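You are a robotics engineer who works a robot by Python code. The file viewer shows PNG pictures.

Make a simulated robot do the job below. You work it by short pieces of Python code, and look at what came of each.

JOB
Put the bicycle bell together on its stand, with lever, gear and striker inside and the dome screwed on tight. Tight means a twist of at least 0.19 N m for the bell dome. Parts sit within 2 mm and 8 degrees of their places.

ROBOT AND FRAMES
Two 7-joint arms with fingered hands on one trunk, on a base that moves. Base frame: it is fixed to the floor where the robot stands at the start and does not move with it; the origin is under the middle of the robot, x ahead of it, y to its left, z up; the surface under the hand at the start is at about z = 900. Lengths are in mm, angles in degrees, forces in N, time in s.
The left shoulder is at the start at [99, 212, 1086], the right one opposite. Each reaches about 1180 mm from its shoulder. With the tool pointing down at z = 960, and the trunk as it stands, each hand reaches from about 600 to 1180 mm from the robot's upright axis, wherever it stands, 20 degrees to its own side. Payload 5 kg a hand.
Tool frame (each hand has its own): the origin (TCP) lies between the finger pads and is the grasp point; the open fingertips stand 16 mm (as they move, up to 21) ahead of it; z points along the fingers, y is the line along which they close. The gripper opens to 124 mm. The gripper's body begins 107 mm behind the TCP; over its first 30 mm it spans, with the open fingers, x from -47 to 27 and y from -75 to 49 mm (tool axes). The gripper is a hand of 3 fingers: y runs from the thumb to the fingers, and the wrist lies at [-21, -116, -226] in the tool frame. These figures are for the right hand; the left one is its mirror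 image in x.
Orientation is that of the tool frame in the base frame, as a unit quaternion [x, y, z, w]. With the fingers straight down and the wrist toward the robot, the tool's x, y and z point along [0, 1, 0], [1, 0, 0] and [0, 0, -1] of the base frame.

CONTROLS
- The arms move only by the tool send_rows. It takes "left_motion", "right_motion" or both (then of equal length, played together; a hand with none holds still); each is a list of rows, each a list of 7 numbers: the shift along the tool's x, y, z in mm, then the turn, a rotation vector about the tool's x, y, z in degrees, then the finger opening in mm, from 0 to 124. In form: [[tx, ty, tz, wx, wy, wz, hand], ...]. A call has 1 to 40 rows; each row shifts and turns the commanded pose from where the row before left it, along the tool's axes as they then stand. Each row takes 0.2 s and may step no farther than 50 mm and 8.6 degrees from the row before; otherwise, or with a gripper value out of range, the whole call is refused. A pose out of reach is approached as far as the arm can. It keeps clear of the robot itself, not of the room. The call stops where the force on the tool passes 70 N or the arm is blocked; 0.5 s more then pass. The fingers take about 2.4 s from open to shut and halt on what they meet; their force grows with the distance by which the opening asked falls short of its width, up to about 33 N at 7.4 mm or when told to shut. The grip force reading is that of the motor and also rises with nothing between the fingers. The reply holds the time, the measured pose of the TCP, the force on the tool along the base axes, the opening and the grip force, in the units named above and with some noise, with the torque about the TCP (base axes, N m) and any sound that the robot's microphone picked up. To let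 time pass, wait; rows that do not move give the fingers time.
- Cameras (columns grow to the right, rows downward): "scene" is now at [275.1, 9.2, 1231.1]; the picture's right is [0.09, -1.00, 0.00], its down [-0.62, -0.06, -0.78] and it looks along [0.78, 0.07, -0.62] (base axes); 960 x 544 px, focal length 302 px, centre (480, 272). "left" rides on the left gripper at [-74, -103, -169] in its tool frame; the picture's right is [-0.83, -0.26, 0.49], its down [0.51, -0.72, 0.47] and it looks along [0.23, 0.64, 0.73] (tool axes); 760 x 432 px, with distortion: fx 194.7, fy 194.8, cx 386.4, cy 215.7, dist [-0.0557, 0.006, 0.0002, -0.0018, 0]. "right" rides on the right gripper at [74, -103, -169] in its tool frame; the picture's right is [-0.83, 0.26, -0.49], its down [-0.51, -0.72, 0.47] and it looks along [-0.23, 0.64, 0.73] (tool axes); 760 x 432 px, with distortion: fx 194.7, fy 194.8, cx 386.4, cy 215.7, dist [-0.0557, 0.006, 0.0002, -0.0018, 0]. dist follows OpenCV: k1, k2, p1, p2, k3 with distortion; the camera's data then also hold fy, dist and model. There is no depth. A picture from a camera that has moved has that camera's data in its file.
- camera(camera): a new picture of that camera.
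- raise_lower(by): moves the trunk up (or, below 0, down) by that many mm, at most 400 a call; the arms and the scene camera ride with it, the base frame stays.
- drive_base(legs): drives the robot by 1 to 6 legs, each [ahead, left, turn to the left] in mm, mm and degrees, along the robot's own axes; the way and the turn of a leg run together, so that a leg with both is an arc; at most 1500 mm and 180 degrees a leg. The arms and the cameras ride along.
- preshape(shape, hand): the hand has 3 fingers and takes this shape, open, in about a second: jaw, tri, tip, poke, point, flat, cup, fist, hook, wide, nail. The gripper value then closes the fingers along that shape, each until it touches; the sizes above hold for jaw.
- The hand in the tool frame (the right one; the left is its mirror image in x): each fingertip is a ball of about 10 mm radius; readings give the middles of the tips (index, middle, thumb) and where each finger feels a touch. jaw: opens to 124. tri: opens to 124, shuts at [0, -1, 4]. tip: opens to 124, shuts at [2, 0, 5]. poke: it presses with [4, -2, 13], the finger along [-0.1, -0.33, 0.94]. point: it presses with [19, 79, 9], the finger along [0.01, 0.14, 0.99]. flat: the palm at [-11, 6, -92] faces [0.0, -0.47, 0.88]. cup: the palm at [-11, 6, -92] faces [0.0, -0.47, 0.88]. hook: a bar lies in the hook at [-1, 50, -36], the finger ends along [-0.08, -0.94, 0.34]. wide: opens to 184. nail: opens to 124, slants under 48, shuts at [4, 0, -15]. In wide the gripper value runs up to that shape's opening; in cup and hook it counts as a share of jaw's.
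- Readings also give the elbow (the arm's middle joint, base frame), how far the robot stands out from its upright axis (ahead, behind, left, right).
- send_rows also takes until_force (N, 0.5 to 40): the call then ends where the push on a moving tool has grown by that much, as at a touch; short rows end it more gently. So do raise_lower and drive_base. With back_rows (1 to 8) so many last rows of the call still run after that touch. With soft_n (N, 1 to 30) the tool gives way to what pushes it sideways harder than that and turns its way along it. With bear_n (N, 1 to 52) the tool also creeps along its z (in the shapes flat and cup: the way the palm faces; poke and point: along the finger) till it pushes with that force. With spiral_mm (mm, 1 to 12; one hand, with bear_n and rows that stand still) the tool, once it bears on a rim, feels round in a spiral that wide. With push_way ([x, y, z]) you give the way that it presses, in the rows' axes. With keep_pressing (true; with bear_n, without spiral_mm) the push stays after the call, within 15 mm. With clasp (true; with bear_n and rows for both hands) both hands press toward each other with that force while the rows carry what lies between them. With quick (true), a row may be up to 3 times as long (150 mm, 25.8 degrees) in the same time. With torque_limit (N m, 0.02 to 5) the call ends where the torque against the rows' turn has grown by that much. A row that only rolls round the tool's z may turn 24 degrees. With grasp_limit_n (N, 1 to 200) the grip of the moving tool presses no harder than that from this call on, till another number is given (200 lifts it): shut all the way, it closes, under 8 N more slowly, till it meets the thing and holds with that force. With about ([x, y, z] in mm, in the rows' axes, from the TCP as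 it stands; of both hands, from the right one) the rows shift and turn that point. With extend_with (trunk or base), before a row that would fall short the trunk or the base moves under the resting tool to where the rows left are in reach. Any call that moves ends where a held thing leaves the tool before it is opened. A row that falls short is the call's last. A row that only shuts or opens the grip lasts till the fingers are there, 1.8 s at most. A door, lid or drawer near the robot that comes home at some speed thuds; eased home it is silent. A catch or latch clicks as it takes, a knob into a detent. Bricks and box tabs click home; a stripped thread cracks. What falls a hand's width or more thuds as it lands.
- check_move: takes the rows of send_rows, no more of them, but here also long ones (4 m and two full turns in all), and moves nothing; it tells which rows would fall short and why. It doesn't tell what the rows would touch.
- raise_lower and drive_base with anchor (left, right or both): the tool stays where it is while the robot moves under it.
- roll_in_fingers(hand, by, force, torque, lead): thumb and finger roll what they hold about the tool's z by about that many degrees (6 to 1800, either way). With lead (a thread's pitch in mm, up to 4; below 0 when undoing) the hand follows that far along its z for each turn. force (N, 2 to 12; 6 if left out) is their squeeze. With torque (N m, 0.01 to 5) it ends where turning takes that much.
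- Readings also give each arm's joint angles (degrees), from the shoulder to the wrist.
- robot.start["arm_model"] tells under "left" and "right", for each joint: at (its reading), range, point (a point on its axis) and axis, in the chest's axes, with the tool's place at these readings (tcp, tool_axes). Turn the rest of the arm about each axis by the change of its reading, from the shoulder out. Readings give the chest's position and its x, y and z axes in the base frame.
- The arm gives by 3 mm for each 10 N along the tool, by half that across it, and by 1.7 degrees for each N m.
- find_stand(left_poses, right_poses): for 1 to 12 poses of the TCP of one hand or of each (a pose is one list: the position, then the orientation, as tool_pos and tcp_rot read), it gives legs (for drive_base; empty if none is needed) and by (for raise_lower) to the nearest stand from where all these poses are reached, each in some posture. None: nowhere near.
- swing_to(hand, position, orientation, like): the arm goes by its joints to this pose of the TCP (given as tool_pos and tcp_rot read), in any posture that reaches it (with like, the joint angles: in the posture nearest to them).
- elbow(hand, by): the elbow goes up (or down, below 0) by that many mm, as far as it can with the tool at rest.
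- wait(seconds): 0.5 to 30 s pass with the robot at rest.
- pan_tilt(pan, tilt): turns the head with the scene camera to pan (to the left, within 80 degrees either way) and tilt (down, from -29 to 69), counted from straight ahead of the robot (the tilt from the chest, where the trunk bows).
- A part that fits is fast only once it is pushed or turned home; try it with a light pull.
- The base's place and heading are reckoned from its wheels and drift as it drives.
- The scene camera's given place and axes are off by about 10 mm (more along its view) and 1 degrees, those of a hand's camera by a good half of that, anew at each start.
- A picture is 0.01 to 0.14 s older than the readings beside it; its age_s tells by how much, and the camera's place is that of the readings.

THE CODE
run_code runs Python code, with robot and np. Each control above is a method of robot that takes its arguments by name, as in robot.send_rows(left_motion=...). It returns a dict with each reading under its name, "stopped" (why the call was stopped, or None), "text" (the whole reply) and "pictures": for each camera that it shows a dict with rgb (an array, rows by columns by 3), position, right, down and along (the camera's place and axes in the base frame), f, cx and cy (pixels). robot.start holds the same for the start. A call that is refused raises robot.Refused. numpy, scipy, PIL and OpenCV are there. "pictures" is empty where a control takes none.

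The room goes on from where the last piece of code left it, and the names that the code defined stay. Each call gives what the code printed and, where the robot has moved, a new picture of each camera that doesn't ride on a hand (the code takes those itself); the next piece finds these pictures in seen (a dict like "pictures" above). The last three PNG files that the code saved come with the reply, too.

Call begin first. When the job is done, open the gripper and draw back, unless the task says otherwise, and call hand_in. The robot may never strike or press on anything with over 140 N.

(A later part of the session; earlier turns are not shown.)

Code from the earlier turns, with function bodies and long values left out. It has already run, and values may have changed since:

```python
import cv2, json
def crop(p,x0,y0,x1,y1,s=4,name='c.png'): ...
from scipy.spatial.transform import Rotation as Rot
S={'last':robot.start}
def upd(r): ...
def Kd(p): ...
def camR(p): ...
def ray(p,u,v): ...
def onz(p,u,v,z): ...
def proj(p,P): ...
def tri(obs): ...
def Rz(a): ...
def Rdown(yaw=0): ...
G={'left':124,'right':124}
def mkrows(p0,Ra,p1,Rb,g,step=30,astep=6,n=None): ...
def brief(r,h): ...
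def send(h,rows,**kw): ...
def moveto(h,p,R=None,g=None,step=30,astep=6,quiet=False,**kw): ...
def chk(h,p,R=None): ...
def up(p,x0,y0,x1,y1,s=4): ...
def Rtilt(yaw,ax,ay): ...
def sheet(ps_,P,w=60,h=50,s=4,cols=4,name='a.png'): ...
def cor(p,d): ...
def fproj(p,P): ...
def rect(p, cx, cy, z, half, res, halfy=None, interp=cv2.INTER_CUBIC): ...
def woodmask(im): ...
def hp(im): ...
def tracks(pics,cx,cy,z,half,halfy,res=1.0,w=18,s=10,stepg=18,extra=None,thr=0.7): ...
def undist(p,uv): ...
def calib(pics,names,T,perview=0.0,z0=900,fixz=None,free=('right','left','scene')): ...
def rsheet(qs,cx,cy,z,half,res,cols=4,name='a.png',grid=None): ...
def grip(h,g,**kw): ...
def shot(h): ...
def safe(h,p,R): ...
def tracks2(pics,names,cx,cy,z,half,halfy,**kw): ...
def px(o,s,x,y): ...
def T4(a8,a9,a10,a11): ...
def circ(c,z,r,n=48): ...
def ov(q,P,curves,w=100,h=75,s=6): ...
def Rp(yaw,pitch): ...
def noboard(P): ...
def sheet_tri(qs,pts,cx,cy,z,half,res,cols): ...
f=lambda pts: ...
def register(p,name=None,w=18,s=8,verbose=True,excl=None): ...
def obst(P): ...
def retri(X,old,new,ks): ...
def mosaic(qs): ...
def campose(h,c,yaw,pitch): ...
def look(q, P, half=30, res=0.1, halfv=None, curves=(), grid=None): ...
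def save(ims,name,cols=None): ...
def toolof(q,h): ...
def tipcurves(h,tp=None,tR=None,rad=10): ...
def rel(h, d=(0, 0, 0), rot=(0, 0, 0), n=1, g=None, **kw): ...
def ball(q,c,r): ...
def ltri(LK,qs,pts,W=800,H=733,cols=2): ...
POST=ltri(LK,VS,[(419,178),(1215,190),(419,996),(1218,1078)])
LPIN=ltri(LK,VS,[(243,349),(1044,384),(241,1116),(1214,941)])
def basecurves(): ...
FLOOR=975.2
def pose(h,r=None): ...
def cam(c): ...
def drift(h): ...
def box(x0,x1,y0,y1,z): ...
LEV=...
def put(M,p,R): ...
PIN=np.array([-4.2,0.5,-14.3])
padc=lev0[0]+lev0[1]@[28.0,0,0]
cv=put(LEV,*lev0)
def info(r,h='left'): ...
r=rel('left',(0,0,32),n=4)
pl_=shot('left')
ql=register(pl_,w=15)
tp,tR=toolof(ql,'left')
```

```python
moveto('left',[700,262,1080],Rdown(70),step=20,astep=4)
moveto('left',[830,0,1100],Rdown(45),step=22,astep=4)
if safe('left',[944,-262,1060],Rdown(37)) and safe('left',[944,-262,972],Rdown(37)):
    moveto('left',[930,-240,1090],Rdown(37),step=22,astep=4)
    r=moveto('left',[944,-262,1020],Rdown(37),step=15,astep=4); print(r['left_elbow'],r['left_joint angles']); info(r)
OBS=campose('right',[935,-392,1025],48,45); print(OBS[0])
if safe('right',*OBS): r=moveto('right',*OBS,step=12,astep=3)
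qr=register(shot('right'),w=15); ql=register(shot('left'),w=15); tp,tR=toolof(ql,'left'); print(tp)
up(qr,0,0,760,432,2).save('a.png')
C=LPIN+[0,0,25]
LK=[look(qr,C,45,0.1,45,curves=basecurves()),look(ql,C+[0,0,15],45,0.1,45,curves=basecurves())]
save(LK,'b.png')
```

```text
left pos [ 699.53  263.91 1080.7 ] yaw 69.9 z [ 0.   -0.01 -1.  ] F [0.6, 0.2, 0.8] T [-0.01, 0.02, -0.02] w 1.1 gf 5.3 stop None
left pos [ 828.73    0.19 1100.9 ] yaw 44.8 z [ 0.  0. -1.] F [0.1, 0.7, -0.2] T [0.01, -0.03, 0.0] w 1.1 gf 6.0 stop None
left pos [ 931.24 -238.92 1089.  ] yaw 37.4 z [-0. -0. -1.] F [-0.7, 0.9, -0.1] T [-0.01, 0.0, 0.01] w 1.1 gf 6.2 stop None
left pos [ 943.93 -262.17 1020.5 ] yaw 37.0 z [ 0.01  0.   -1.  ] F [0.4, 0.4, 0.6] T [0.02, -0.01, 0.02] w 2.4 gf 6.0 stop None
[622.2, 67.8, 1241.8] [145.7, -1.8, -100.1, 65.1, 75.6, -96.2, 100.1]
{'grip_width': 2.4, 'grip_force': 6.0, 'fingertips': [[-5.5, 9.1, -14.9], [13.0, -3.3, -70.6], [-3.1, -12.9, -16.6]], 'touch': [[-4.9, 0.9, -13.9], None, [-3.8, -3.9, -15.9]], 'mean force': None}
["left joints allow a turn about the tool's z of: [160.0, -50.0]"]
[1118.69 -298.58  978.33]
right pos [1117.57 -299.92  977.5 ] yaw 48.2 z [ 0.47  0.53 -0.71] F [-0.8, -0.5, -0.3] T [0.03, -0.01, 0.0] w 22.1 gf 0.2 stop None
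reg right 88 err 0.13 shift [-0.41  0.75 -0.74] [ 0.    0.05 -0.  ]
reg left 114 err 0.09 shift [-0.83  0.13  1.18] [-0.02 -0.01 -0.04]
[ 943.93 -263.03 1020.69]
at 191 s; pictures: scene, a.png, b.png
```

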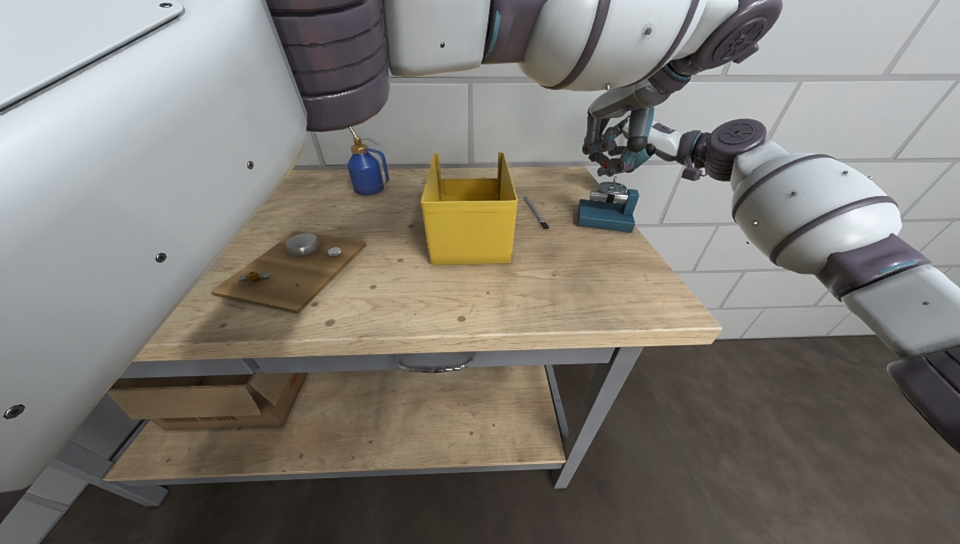

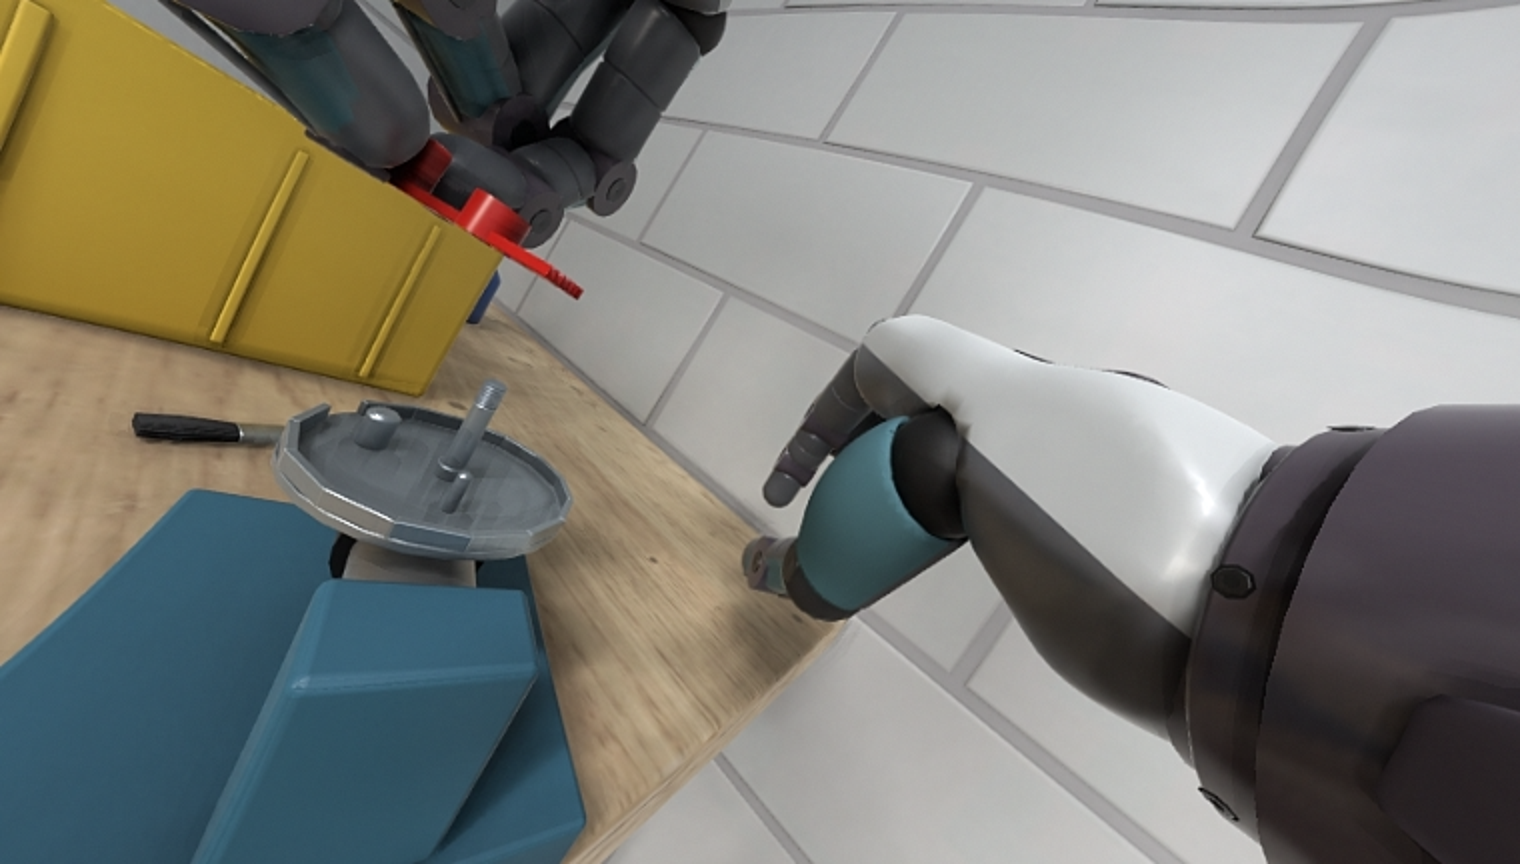

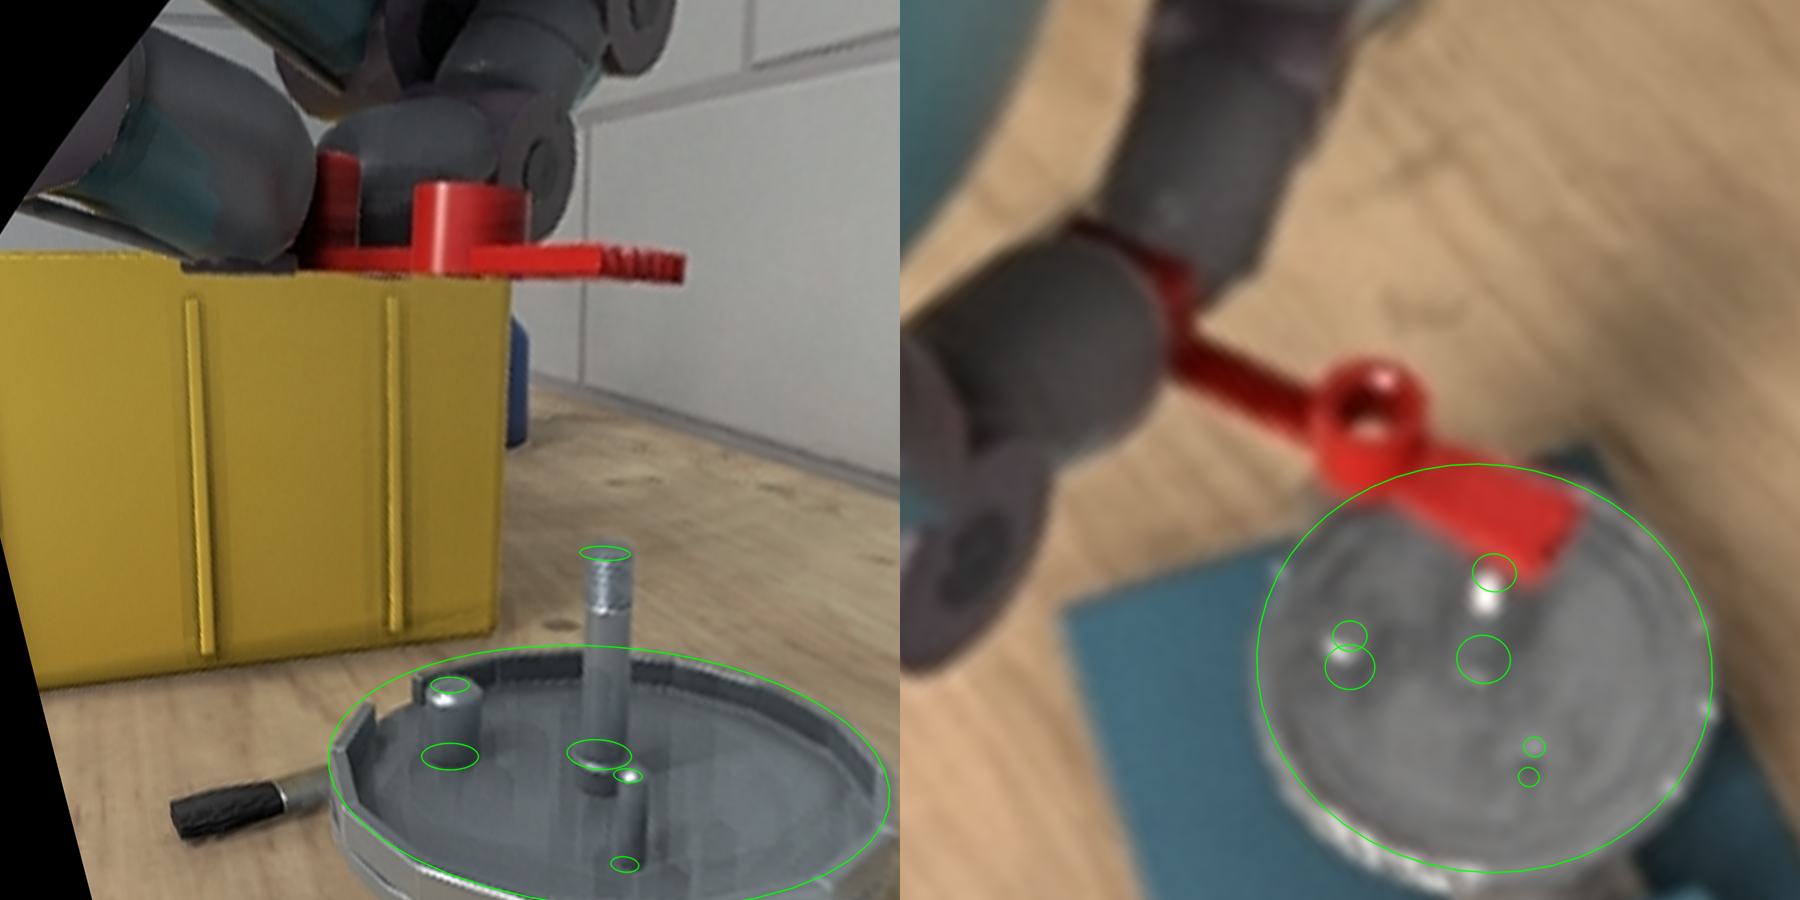

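```python
def cyl(r,z0,z1,c=(0,0)): return np.vstack([circ(c,z0,r,32),circ(c,z1,r,32)])
def prism(pts,z0,z1): return np.array([[x,y,z] for x,y in pts for z in (z0,z1)],float)
def render(q,parts,p,R,win,ss=6,blur=0.8):
    x0,y0,x1,y1=win; im=np.zeros(((y1-y0)*ss,(x1-x0)*ss),np.uint8)
    for P in parts:
        uv=(fproj(q,P@R.T+p)-[x0,y0]+.5)*ss-.5
        h=cv2.convexHull(np.round(uv*16).astype(np.int32)); cv2.fillConvexPoly(im,h,255,cv2.LINE_8,4)
    im=cv2.resize(im.astype(np.float32)/255,(x1-x0,y1-y0),interpolation=cv2.INTER_AREA)
    return cv2.GaussianBlur(im,(0,0),blur)
def redness(rgb):
    f=rgb.astype(np.float32)+3; c=f[...,0]/f.sum(-1)
    return c
def fitsil(qs,partsf,x0,feat,exclf,sig,verbose=True,extra0=()):
    # x: position(3), rotvec in degrees (3) applied on base rotation Rb ; extra params to partsf
    p0,Rb=x0; data=[]
    for q in qs:
        uv=fproj(q,np.vstack(partsf(extra0))@Rb.T+p0); win=(int(uv[:,0].min())-8,int(uv[:,1].min())-8,int(uv[:,0].max())+9,int(uv[:,1].max())+9)
        win=(max(win[0],0),max(win[1],0),min(win[2],760),min(win[3],432))
        F=feat(q,win); ex=render(q,exclf,p0,Rb,win)>0.05 if exclf else np.zeros(F.shape,bool)
        data.append((q,win,F,~ex))
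    def res(x):
        R=Rot.from_rotvec(np.radians(x[3:6])).as_matrix()@Rb
        out=[((render(q,partsf(x[6:]),p0+x[:3],R,win,blur=1.0)-F)*m).ravel() for q,win,F,m in data]
        return np.concatenate(out+[x[:6]/np.array(sig)*0.3])
    x=np.concatenate([np.zeros(6),extra0]); h=np.array([.15]*3+[.6]*3+[.1]*len(extra0))
    for it in range(14):
        r0=res(x); J=np.stack([(res(x+h[i]*np.eye(len(x))[i])-res(x-h[i]*np.eye(len(x))[i]))/(2*h[i]) for i in range(len(x))],1)
        dx=-np.linalg.solve(J.T@J+1e-3*np.eye(len(x)),J.T@r0); x=x+dx
        if np.abs(dx/h).max()<0.1: break
    R=Rot.from_rotvec(np.radians(x[3:6])).as_matrix()@Rb
    if verbose: print('fit p',p0+x[:3],'dir %.1f'%np.degrees(np.arctan2(R[1,0],R[0,0])),'tilt(deg) of z',np.degrees(R[:2,2]),'extra',x[6:],'rms %.3f'%np.sqrt(np.mean(r0**2)))
    return p0+x[:3],R,x[6:]
def featred(q,win):
    x0,y0,x1,y1=win; f=q['rgb'][y0:y1,x0:x1].astype(np.float32)
    f=cv2.resize(f,None,fx=4,fy=4,interpolation=cv2.INTER_CUBIC)
    m=(f[...,0]>1.75*f[...,1]+4)&(f[...,0]>1.6*f[...,2])
    m=m.astype(np.uint8); cs,_=cv2.findContours(m,cv2.RETR_EXTERNAL,cv2.CHAIN_APPROX_NONE); cv2.drawContours(m,cs,-1,1,-1)
    return cv2.GaussianBlur(cv2.resize(m.astype(np.float32),(x1-x0,y1-y0),interpolation=cv2.INTER_AREA),(0,0),1.0)
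levparts=lambda e:[cyl(5.4,0,8),prism([(-4,3),(-21,5),(-21.5,0),(-21,-5),(-4,-3)],0,2.2),prism([(4,2.5),(22,2.5),(22,-2.5),(4,-2.5)],0,2.2)]
levex=[prism([(17,6),(38,6),(38,-6),(17,-6)],-3,15)]
Xh,e=tri([(qr,)+LK[0][1](471,183),(ql,)+LK[1][1](468,404)]); print(Xh,e)
lp,lR,_=fitsil([qr,ql],levparts,(Xh-[0,0,8],Rz(116)),featred,levex,[5,5,5,5,5,10])
cv=put(LEV,lp,lR)
save([look(qr,lp,35,0.08,25,curves=cv),look(ql,lp,35,0.08,25,curves=cv)],'a.png')
```

```text
[ 959.76 -291.92 1033.92] [array([-1.28, -0.56]), array([ 0.17, -0.45])]
fit p [ 959.36 -292.5  1025.62] dir 119.9 tilt(deg) of z [3.22 2.59] extra [] rms 0.059
at 191 s; pictures: a.png
```

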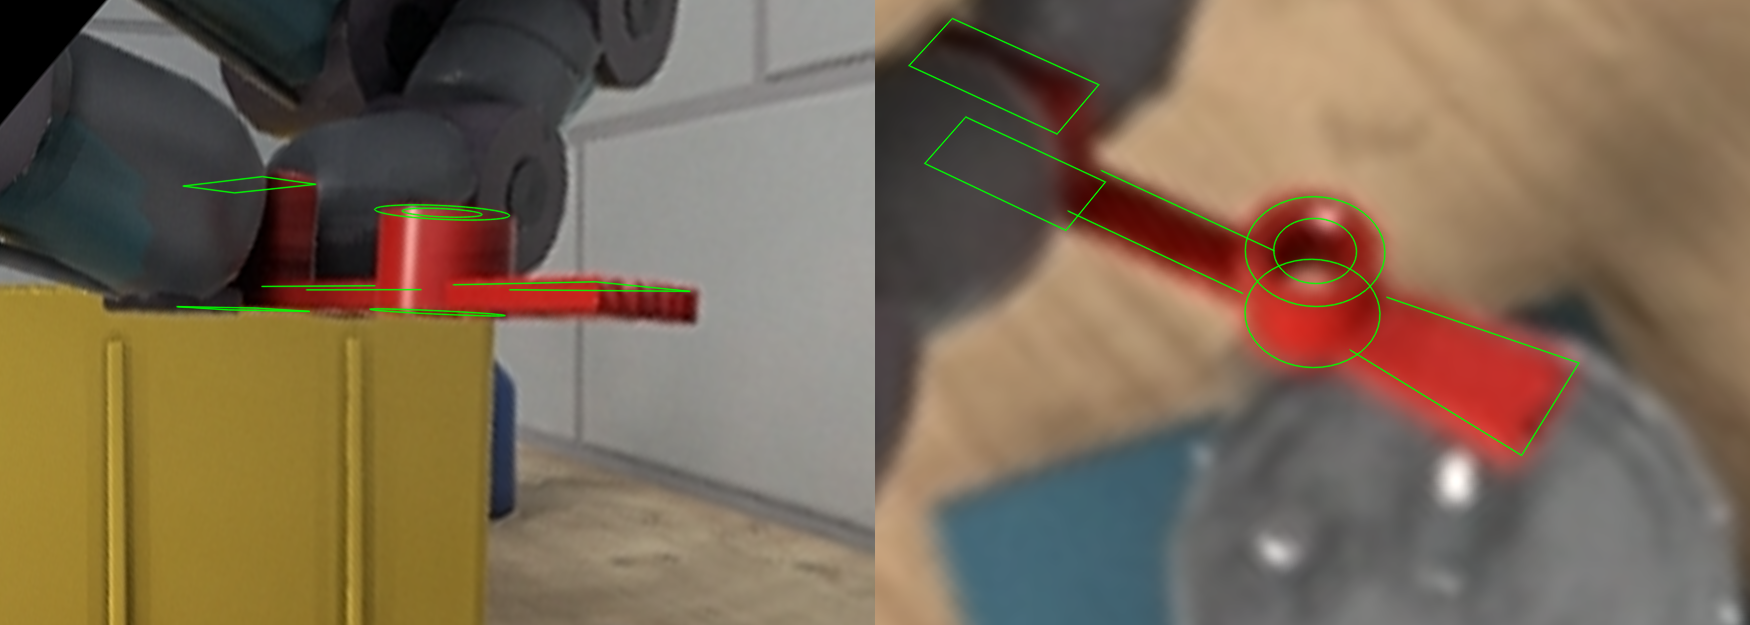

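```python
def relabout(h,P,d=(0,0,0),rot=(0,0,0),n=2,**kw):
    p0,Ra=pose(h); Rr_=Rot.from_rotvec(np.radians(rot)).as_matrix()
    dd=np.array(d,float)+(Rr_@(p0-P)-(p0-P))
    return rel(h,dd,rot,n=n,**kw)
def both():
    qr=register(shot('right'),w=15); ql=register(shot('left'),w=15); return qr,ql
relabout('left',lp,(-0.7,3.0,-20),(0,0,-3.6),n=4)
qr,ql=both()
lp,lR,_=fitsil([qr,ql],levparts,(lp+[-0.7,3,-20],Rz(116.3)),featred,levex,[5,5,5,3,3,10])
print(LPIN-lp)
cv=put(LEV,lp,lR)+basecurves()
save([look(qr,LPIN+[0,0,10],35,0.08,30,curves=cv),look(ql,LPIN+[0,0,10],35,0.08,30,curves=cv)],'a.png')
```

```text
left pos [ 945.82 -259.47  999.3 ] yaw 33.3 z [ 0.    0.01 -1.  ] F [0.5, 0.4, 0.5] T [-0.02, 0.01, -0.01] w 2.4 gf 6.1 stop None
reg right 82 err 0.14 shift [-0.27  0.67 -0.74] [ 0.03  0.02 -0.  ]
reg left 93 err 0.09 shift [ 0.39 -0.14  0.77] [ 0.   -0.16 -0.04]
fit p [ 958.38 -290.07 1005.04] dir 116.9 tilt(deg) of z [4.15 2.62] extra [] rms 0.035
[  0.27   0.63 -21.82]
at 193 s; pictures: scene, a.png
```

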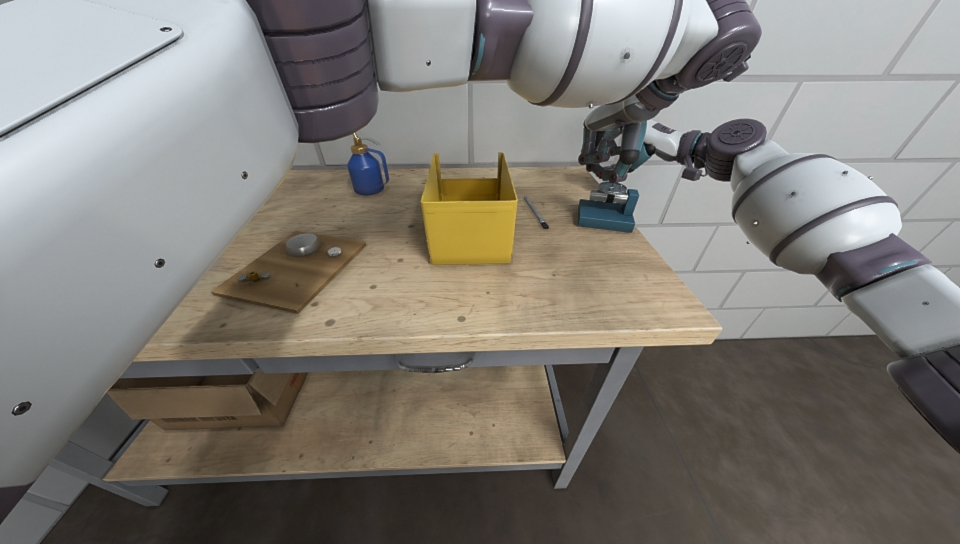

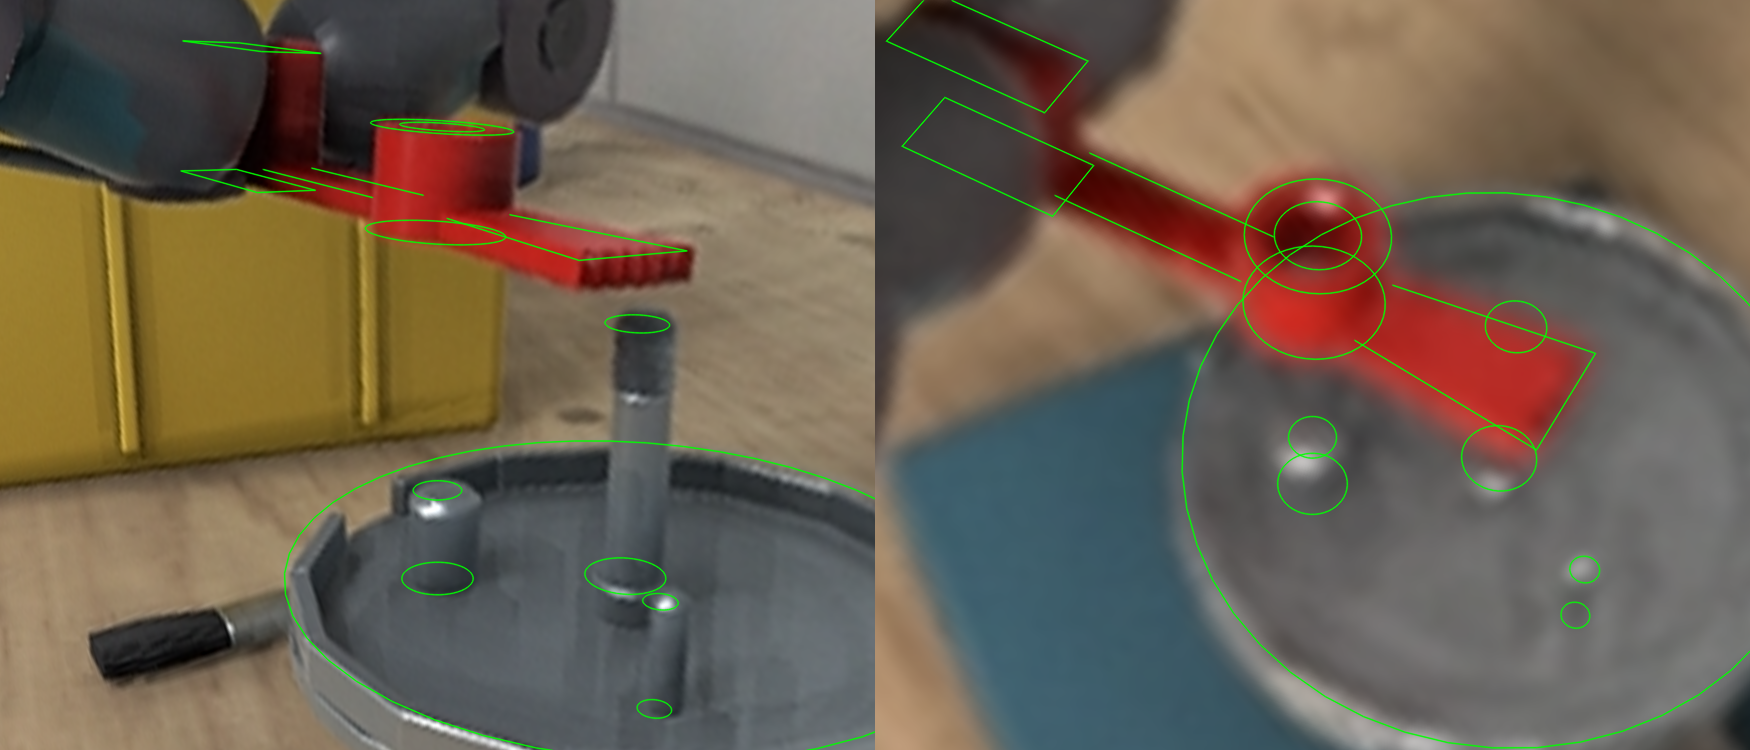

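```python
def nudge(q,P,dx,dy):
    # the real thing appears dx to the right of / dy below its model in the upright view (mm)
    a=P-q['position'];a/=np.linalg.norm(a); r_=np.cross(a,[0,0,1.]);r_/=np.linalg.norm(r_);d=np.cross(a,r_)
    return dict(q,position=q['position']-dx*r_-dy*d)
rel('left',(0.1,0.6,-18.5),n=6,until_force=2)
qr,ql=both(); qr=nudge(qr,POST,0.45,0)
lp,lR,_=fitsil([qr,ql],levparts,(lp+[0,0.6,-18.5],Rz(116.3)),featred,levex,[5,5,5,2,2,10])
print(LPIN-lp)
cv=put(LEV,lp,lR)+basecurves()
save([look(qr,LPIN+[0,0,3],25,0.06,20,curves=cv),look(ql,LPIN+[0,0,3],25,0.06,20,curves=cv),look(qr,LPIN+[0,0,3],25,0.06,20),look(ql,LPIN+[0,0,3],25,0.06,20)],'a.png',2)
```

```text
left pos [ 945.41 -258.77  980.4 ] yaw 33.3 z [ 0.  0. -1.] F [-0.1, 0.7, 0.1] T [0.0, 0.0, 0.0] w 2.4 gf 5.3 stop None
reg right 86 err 0.11 shift [-0.48  0.65 -0.58] [ 0.01  0.03 -0.  ]
reg left 85 err 0.08 shift [-0.    0.28  1.13] [-0.06 -0.07 -0.02]
fit p [ 958.42 -288.89  987.14] dir 116.0 tilt(deg) of z [1.68 1.83] extra [] rms 0.050
[ 0.23 -0.55 -3.92]
at 196 s; pictures: scene, a.png
```

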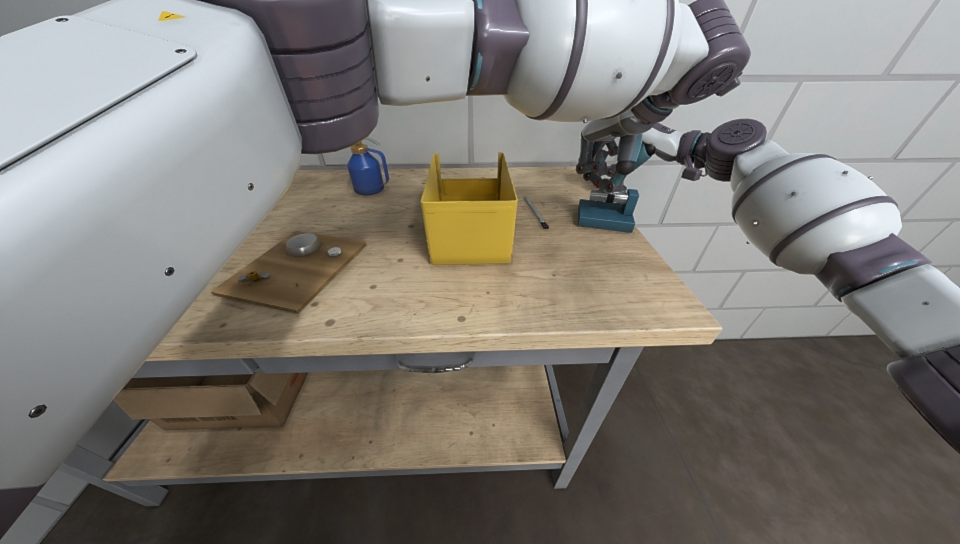

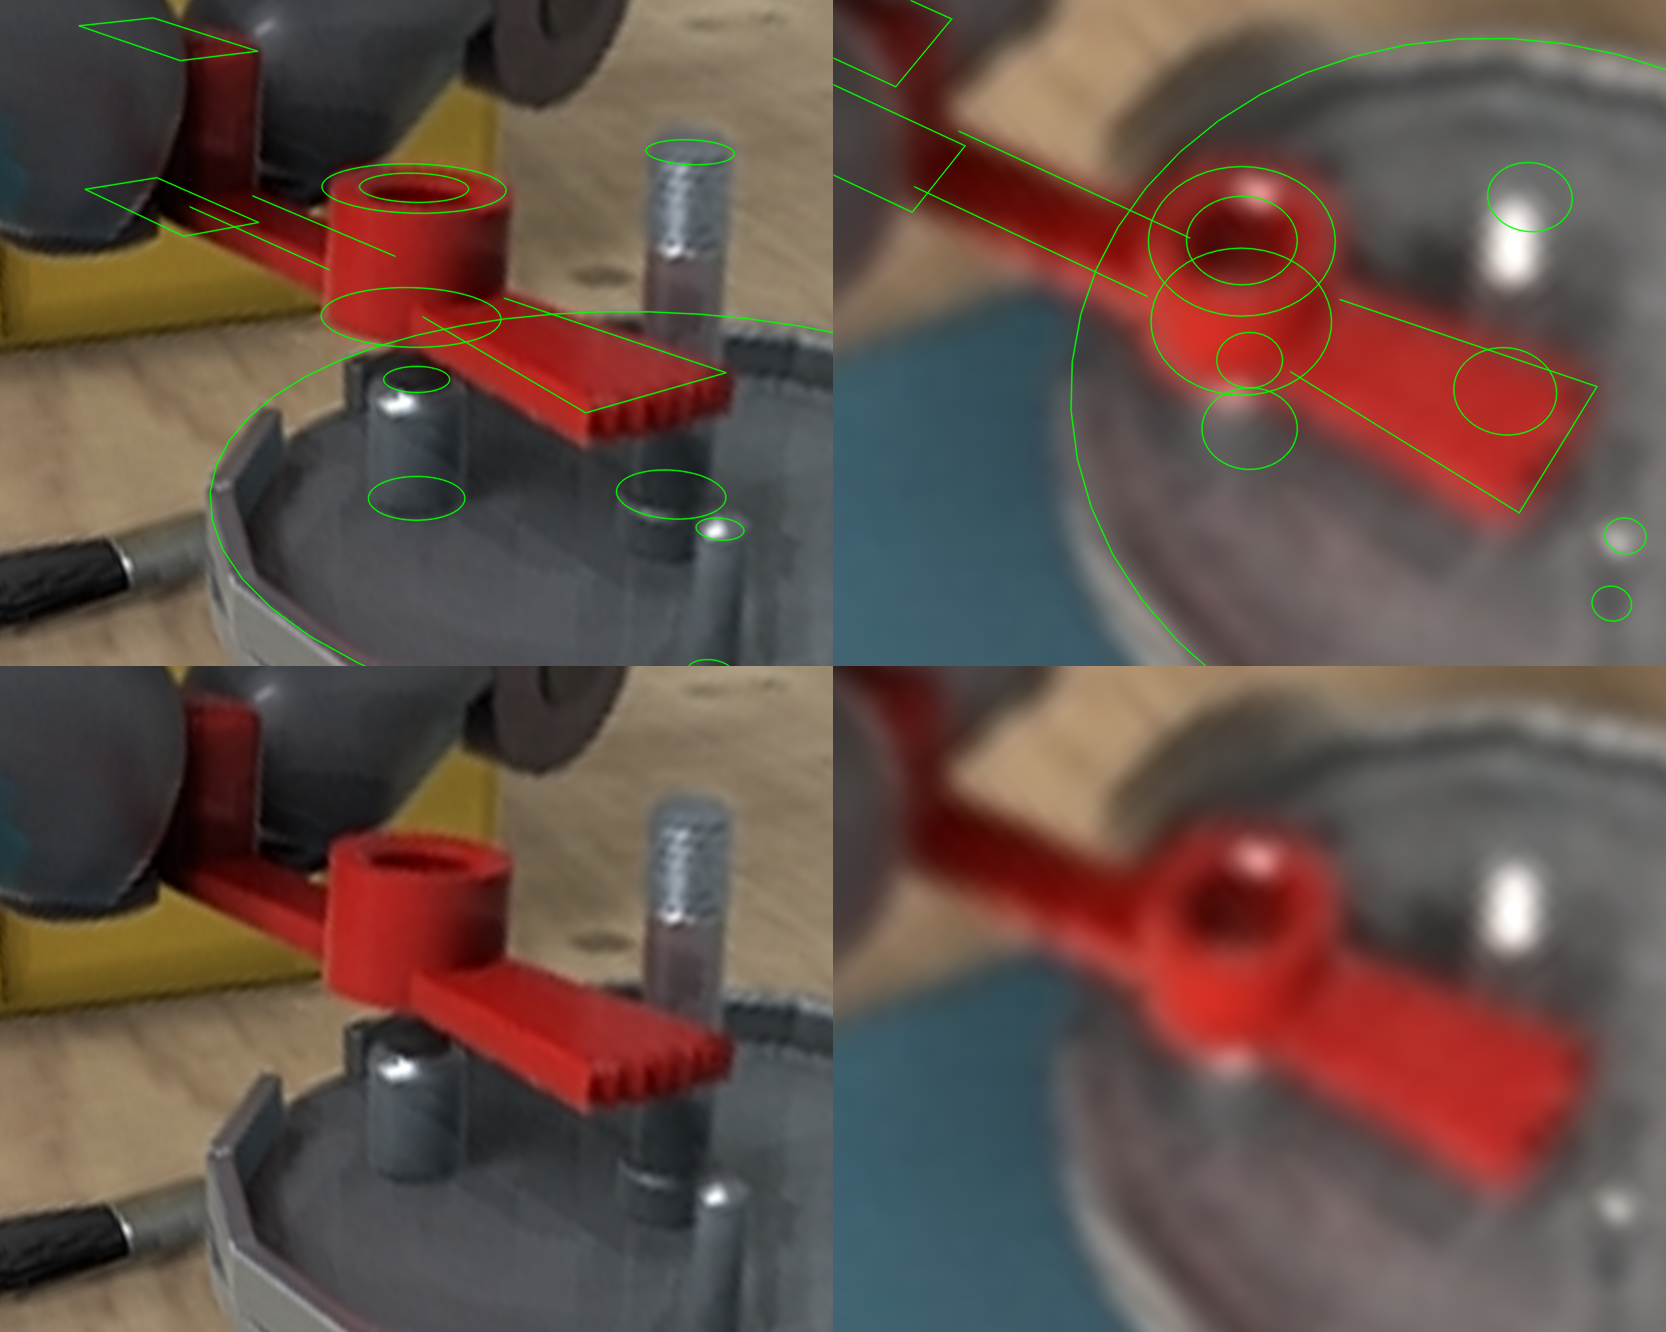

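```python
rel('left',(-0.1,-0.65,-1.5),n=2)
r=rel('left',(0,0,-5.5),n=8,until_force=1.5)
qr,ql=both(); qr=nudge(qr,POST,0.45,0); info(S['last'])
lp,lR,_=fitsil([qr,ql],levparts,(lp+[0,-0.6,-7],Rz(116.3)),featred,levex,[5,5,5,3,3,10])
print(LPIN-lp)
save([look(qr,LPIN+[0,0,0],25,0.06,20),look(ql,LPIN+[0,0,0],25,0.06,20)],'a.png',2)
```

```text
left pos [ 946.61 -258.46  979.2 ] yaw 33.3 z [ 0.    0.01 -1.  ] F [0.9, -1.2, -0.1] T [-0.01, 0.0, 0.0] w 2.0 gf 6.4 stop None
left pos [ 946.81 -259.16  973.6 ] yaw 33.3 z [ 0.01  0.   -1.  ] F [0.9, 0.5, -0.5] T [-0.02, 0.0, -0.01] w 2.0 gf 6.0 stop None
reg right 86 err 0.16 shift [-0.49  0.62 -0.48] [-0.    0.03 -0.01]
reg left 86 err 0.10 shift [ 0.88 -0.52  0.3 ] [-0.02 -0.15 -0.1 ]
{'grip_width': 2.0, 'grip_force': 6.0, 'fingertips': [[-7.3, 9.2, -14.8], [13.0, -3.3, -70.6], [-3.3, -12.4, -16.9]], 'touch': [[-5.2, 2.4, -13.9], None, [-3.8, -4.1, -15.7]], 'mean force': [-0.43, 0.17, -0.24]}
[]
fit p [ 958.39 -288.56  980.24] dir 113.5 tilt(deg) of z [0.19 1.79] extra [] rms 0.051
[ 0.26 -0.88  2.99]
at 199 s; pictures: scene, a.png
```

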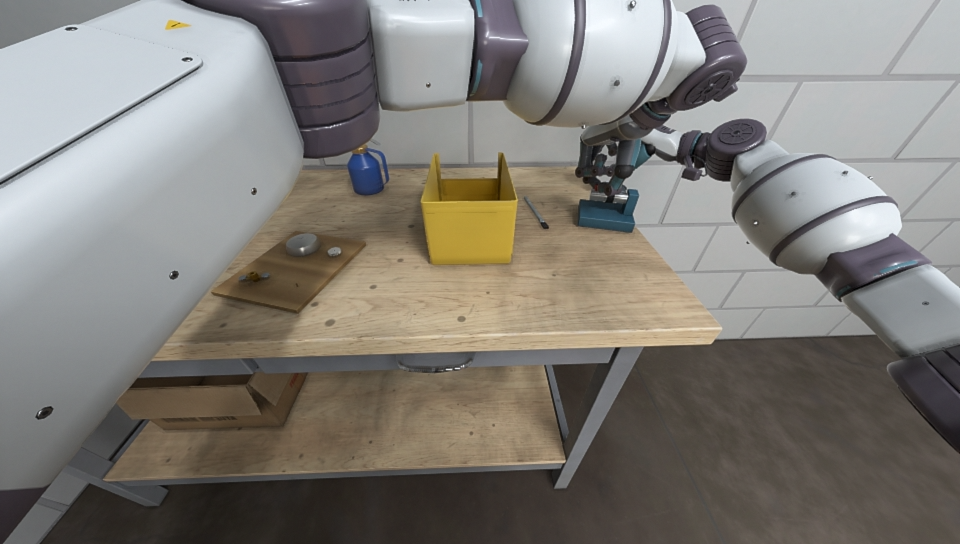

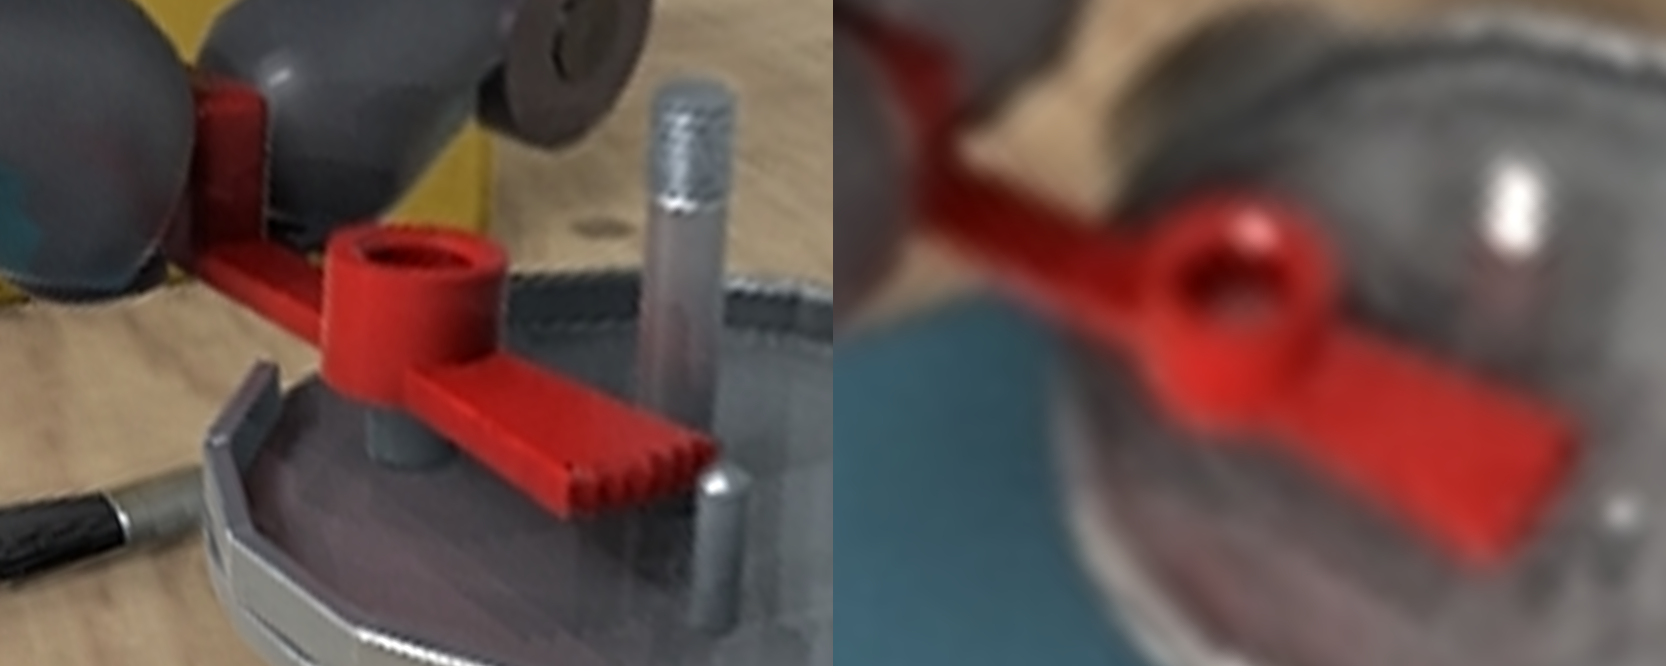

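```python
rel('left',(-1.0,-0.5,-1.0),n=2,until_force=2)
r=rel('left',(0,0,-5),n=8,until_force=1.5)
qr,ql=both(); qr=nudge(qr,POST,0.45,0); info(S['last'])
lp,lR,_=fitsil([qr,ql],levparts,(lp+[0,-0.6,-5],Rz(116.3)),featred,levex,[5,5,5,3,3,10])
print(LPIN-lp)
save([look(qr,LPIN+[0,0,0],25,0.06,20),look(ql,LPIN+[0,0,0],25,0.06,20)],'a.png',2)
```

```text
left pos [ 945.71 -259.07  972.9 ] yaw 33.3 z [ 0.  0. -1.] F [-0.4, -0.1, -0.4] T [-0.01, 0.02, 0.01] w 2.0 gf 5.6 stop None
left pos [ 945.22 -259.87  968.3 ] yaw 33.3 z [ 0.01  0.   -1.  ] F [-0.5, 0.1, 1.0] T [-0.03, -0.01, -0.04] w 2.5 gf 5.4 stop None
reg right 85 err 0.15 shift [-0.43  0.65 -0.53] [-0.    0.03  0.  ]
reg left 84 err 0.11 shift [-0.1  -0.47  1.07] [-0.08 -0.1  -0.04]
{'grip_width': 2.5, 'grip_force': 5.7, 'fingertips': [[-7.3, 9.2, -14.8], [13.0, -3.3, -70.6], [-4.0, -11.3, -16.9]], 'touch': [[-5.1, 1.8, -13.9], None, [-4.8, -3.8, -16.1]], 'mean force': [-0.17, 0.66, 1.41]}
[]
fit p [ 958.87 -289.18  976.24] dir 115.1 tilt(deg) of z [-2.63  3.8 ] extra [] rms 0.059
[-0.22 -0.27  6.99]
at 203 s; pictures: scene, a.png
```

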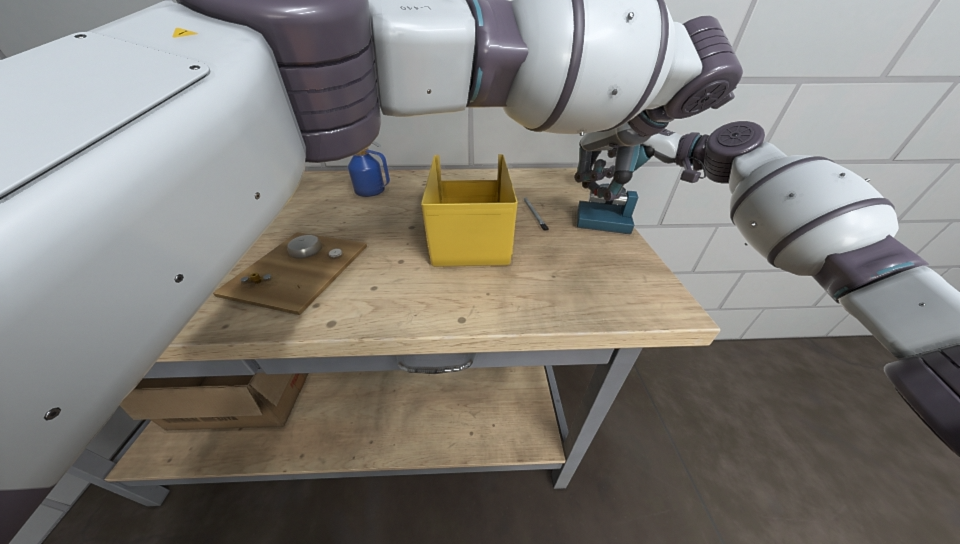

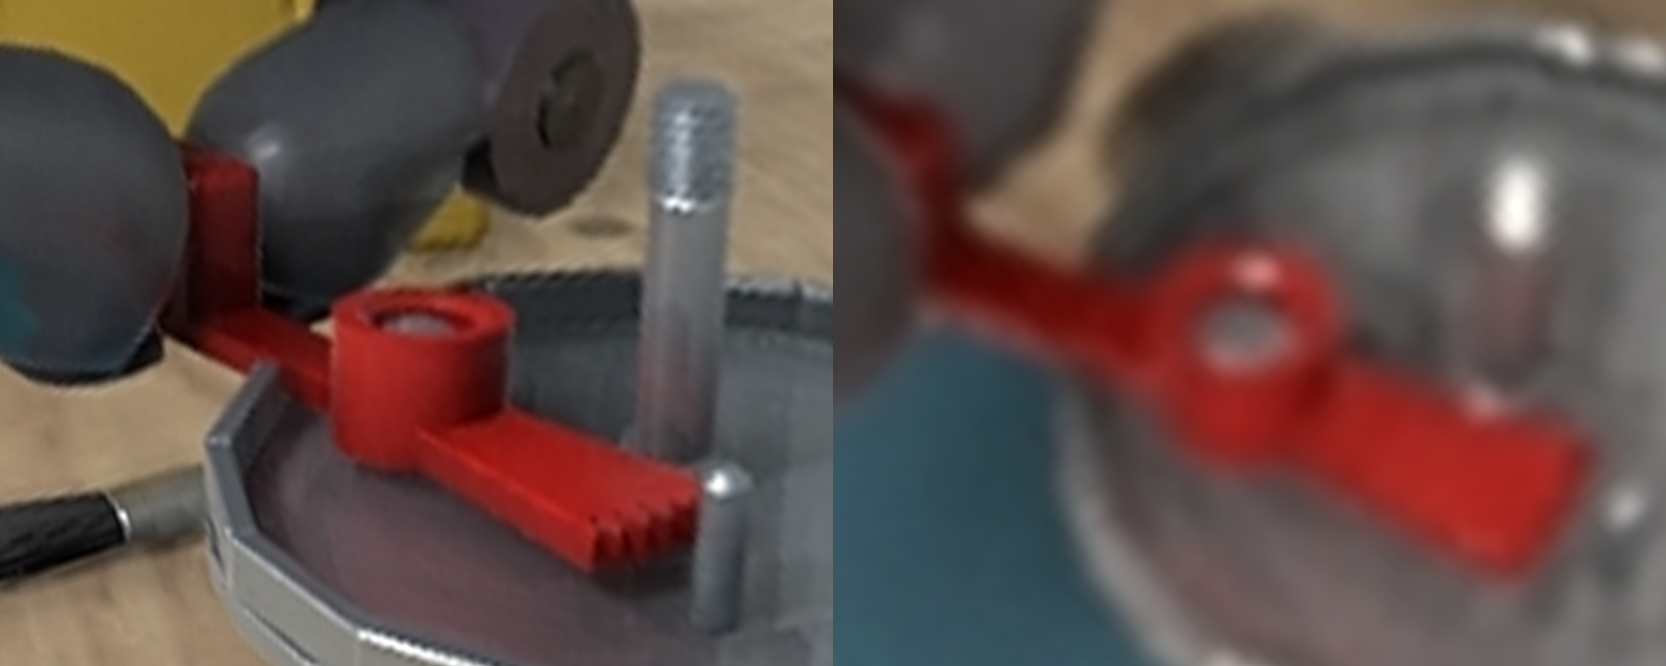

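```python
rel('left',(-0.3,-0.15,0.8),n=2)
r=grip('left',14); info(r)
qr=nudge(register(shot('right'),w=15),POST,0.45,0); im1=look(qr,LPIN+[0,0,0],25,0.06,20)
rel('left',(0,0,30),n=6)
qr,ql=both(); qr=nudge(qr,POST,0.45,0); info(S['last'])
lp,lR,_=fitsil([qr,ql],levparts,(np.array([LPIN[0],LPIN[1],FLOOR]),Rz(116.3)),featred,levex,[5,5,5,3,3,10])
print(LPIN-lp)
cv=put(LEV,np.array([LPIN[0],LPIN[1],FLOOR]),Rz(116.3))
save([im1,look(qr,LPIN+[0,0,0],25,0.06,20),look(qr,LPIN+[-3,6,-3],33.34,0.08,26.67,curves=cv),look(ql,LPIN+[-3,6,-3],33.34,0.08,26.67,curves=cv)],'a.png',2)
```

```text
left pos [ 945.02 -260.27  968.7 ] yaw 33.3 z [ 0.  0. -1.] F [-1.8, 0.8, 0.2] T [-0.03, -0.03, -0.01] w 2.5 gf 5.8 stop None
{'grip_width': 14.2, 'grip_force': 0.1, 'fingertips': [[-6.4, 16.7, -15.4], [12.8, -4.2, -59.2], [-3.2, -18.1, -17.6]], 'touch': None, 'mean force': [0.08, 0.12, 0.2]}
["left joints allow a turn about the tool's z of: [160.0, -60.0]"]
reg right 83 err 0.10 shift [-0.35  0.69 -0.65] [ 0.01  0.03 -0.01]
left pos [ 944.62 -260.07  998.4 ] yaw 33.3 z [ 0.  0. -1.] F [1.2, -0.7, -0.1] T [-0.01, -0.01, -0.01] w 14.3 gf 0.1 stop None
reg right 90 err 0.11 shift [-0.48  0.69 -0.55] [ 0.    0.04 -0.01]
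reg left 91 err 0.08 shift [0.41 0.46 0.82] [ 0.01 -0.03 -0.06]
{'grip_width': 14.3, 'grip_force': 0.0, 'fingertips': [[-6.4, 16.7, -15.4], [12.4, -4.9, -57.1], [-3.2, -18.1, -17.6]], 'touch': None, 'mean force': [-0.09, 0.23, 0.02]}
[]
fit p [ 959.18 -288.91  976.45] dir 114.2 tilt(deg) of z [-12.01   3.2 ] extra [] rms 0.049
[-0.53 -0.53  6.77]
at 209 s; pictures: scene, a.png
```

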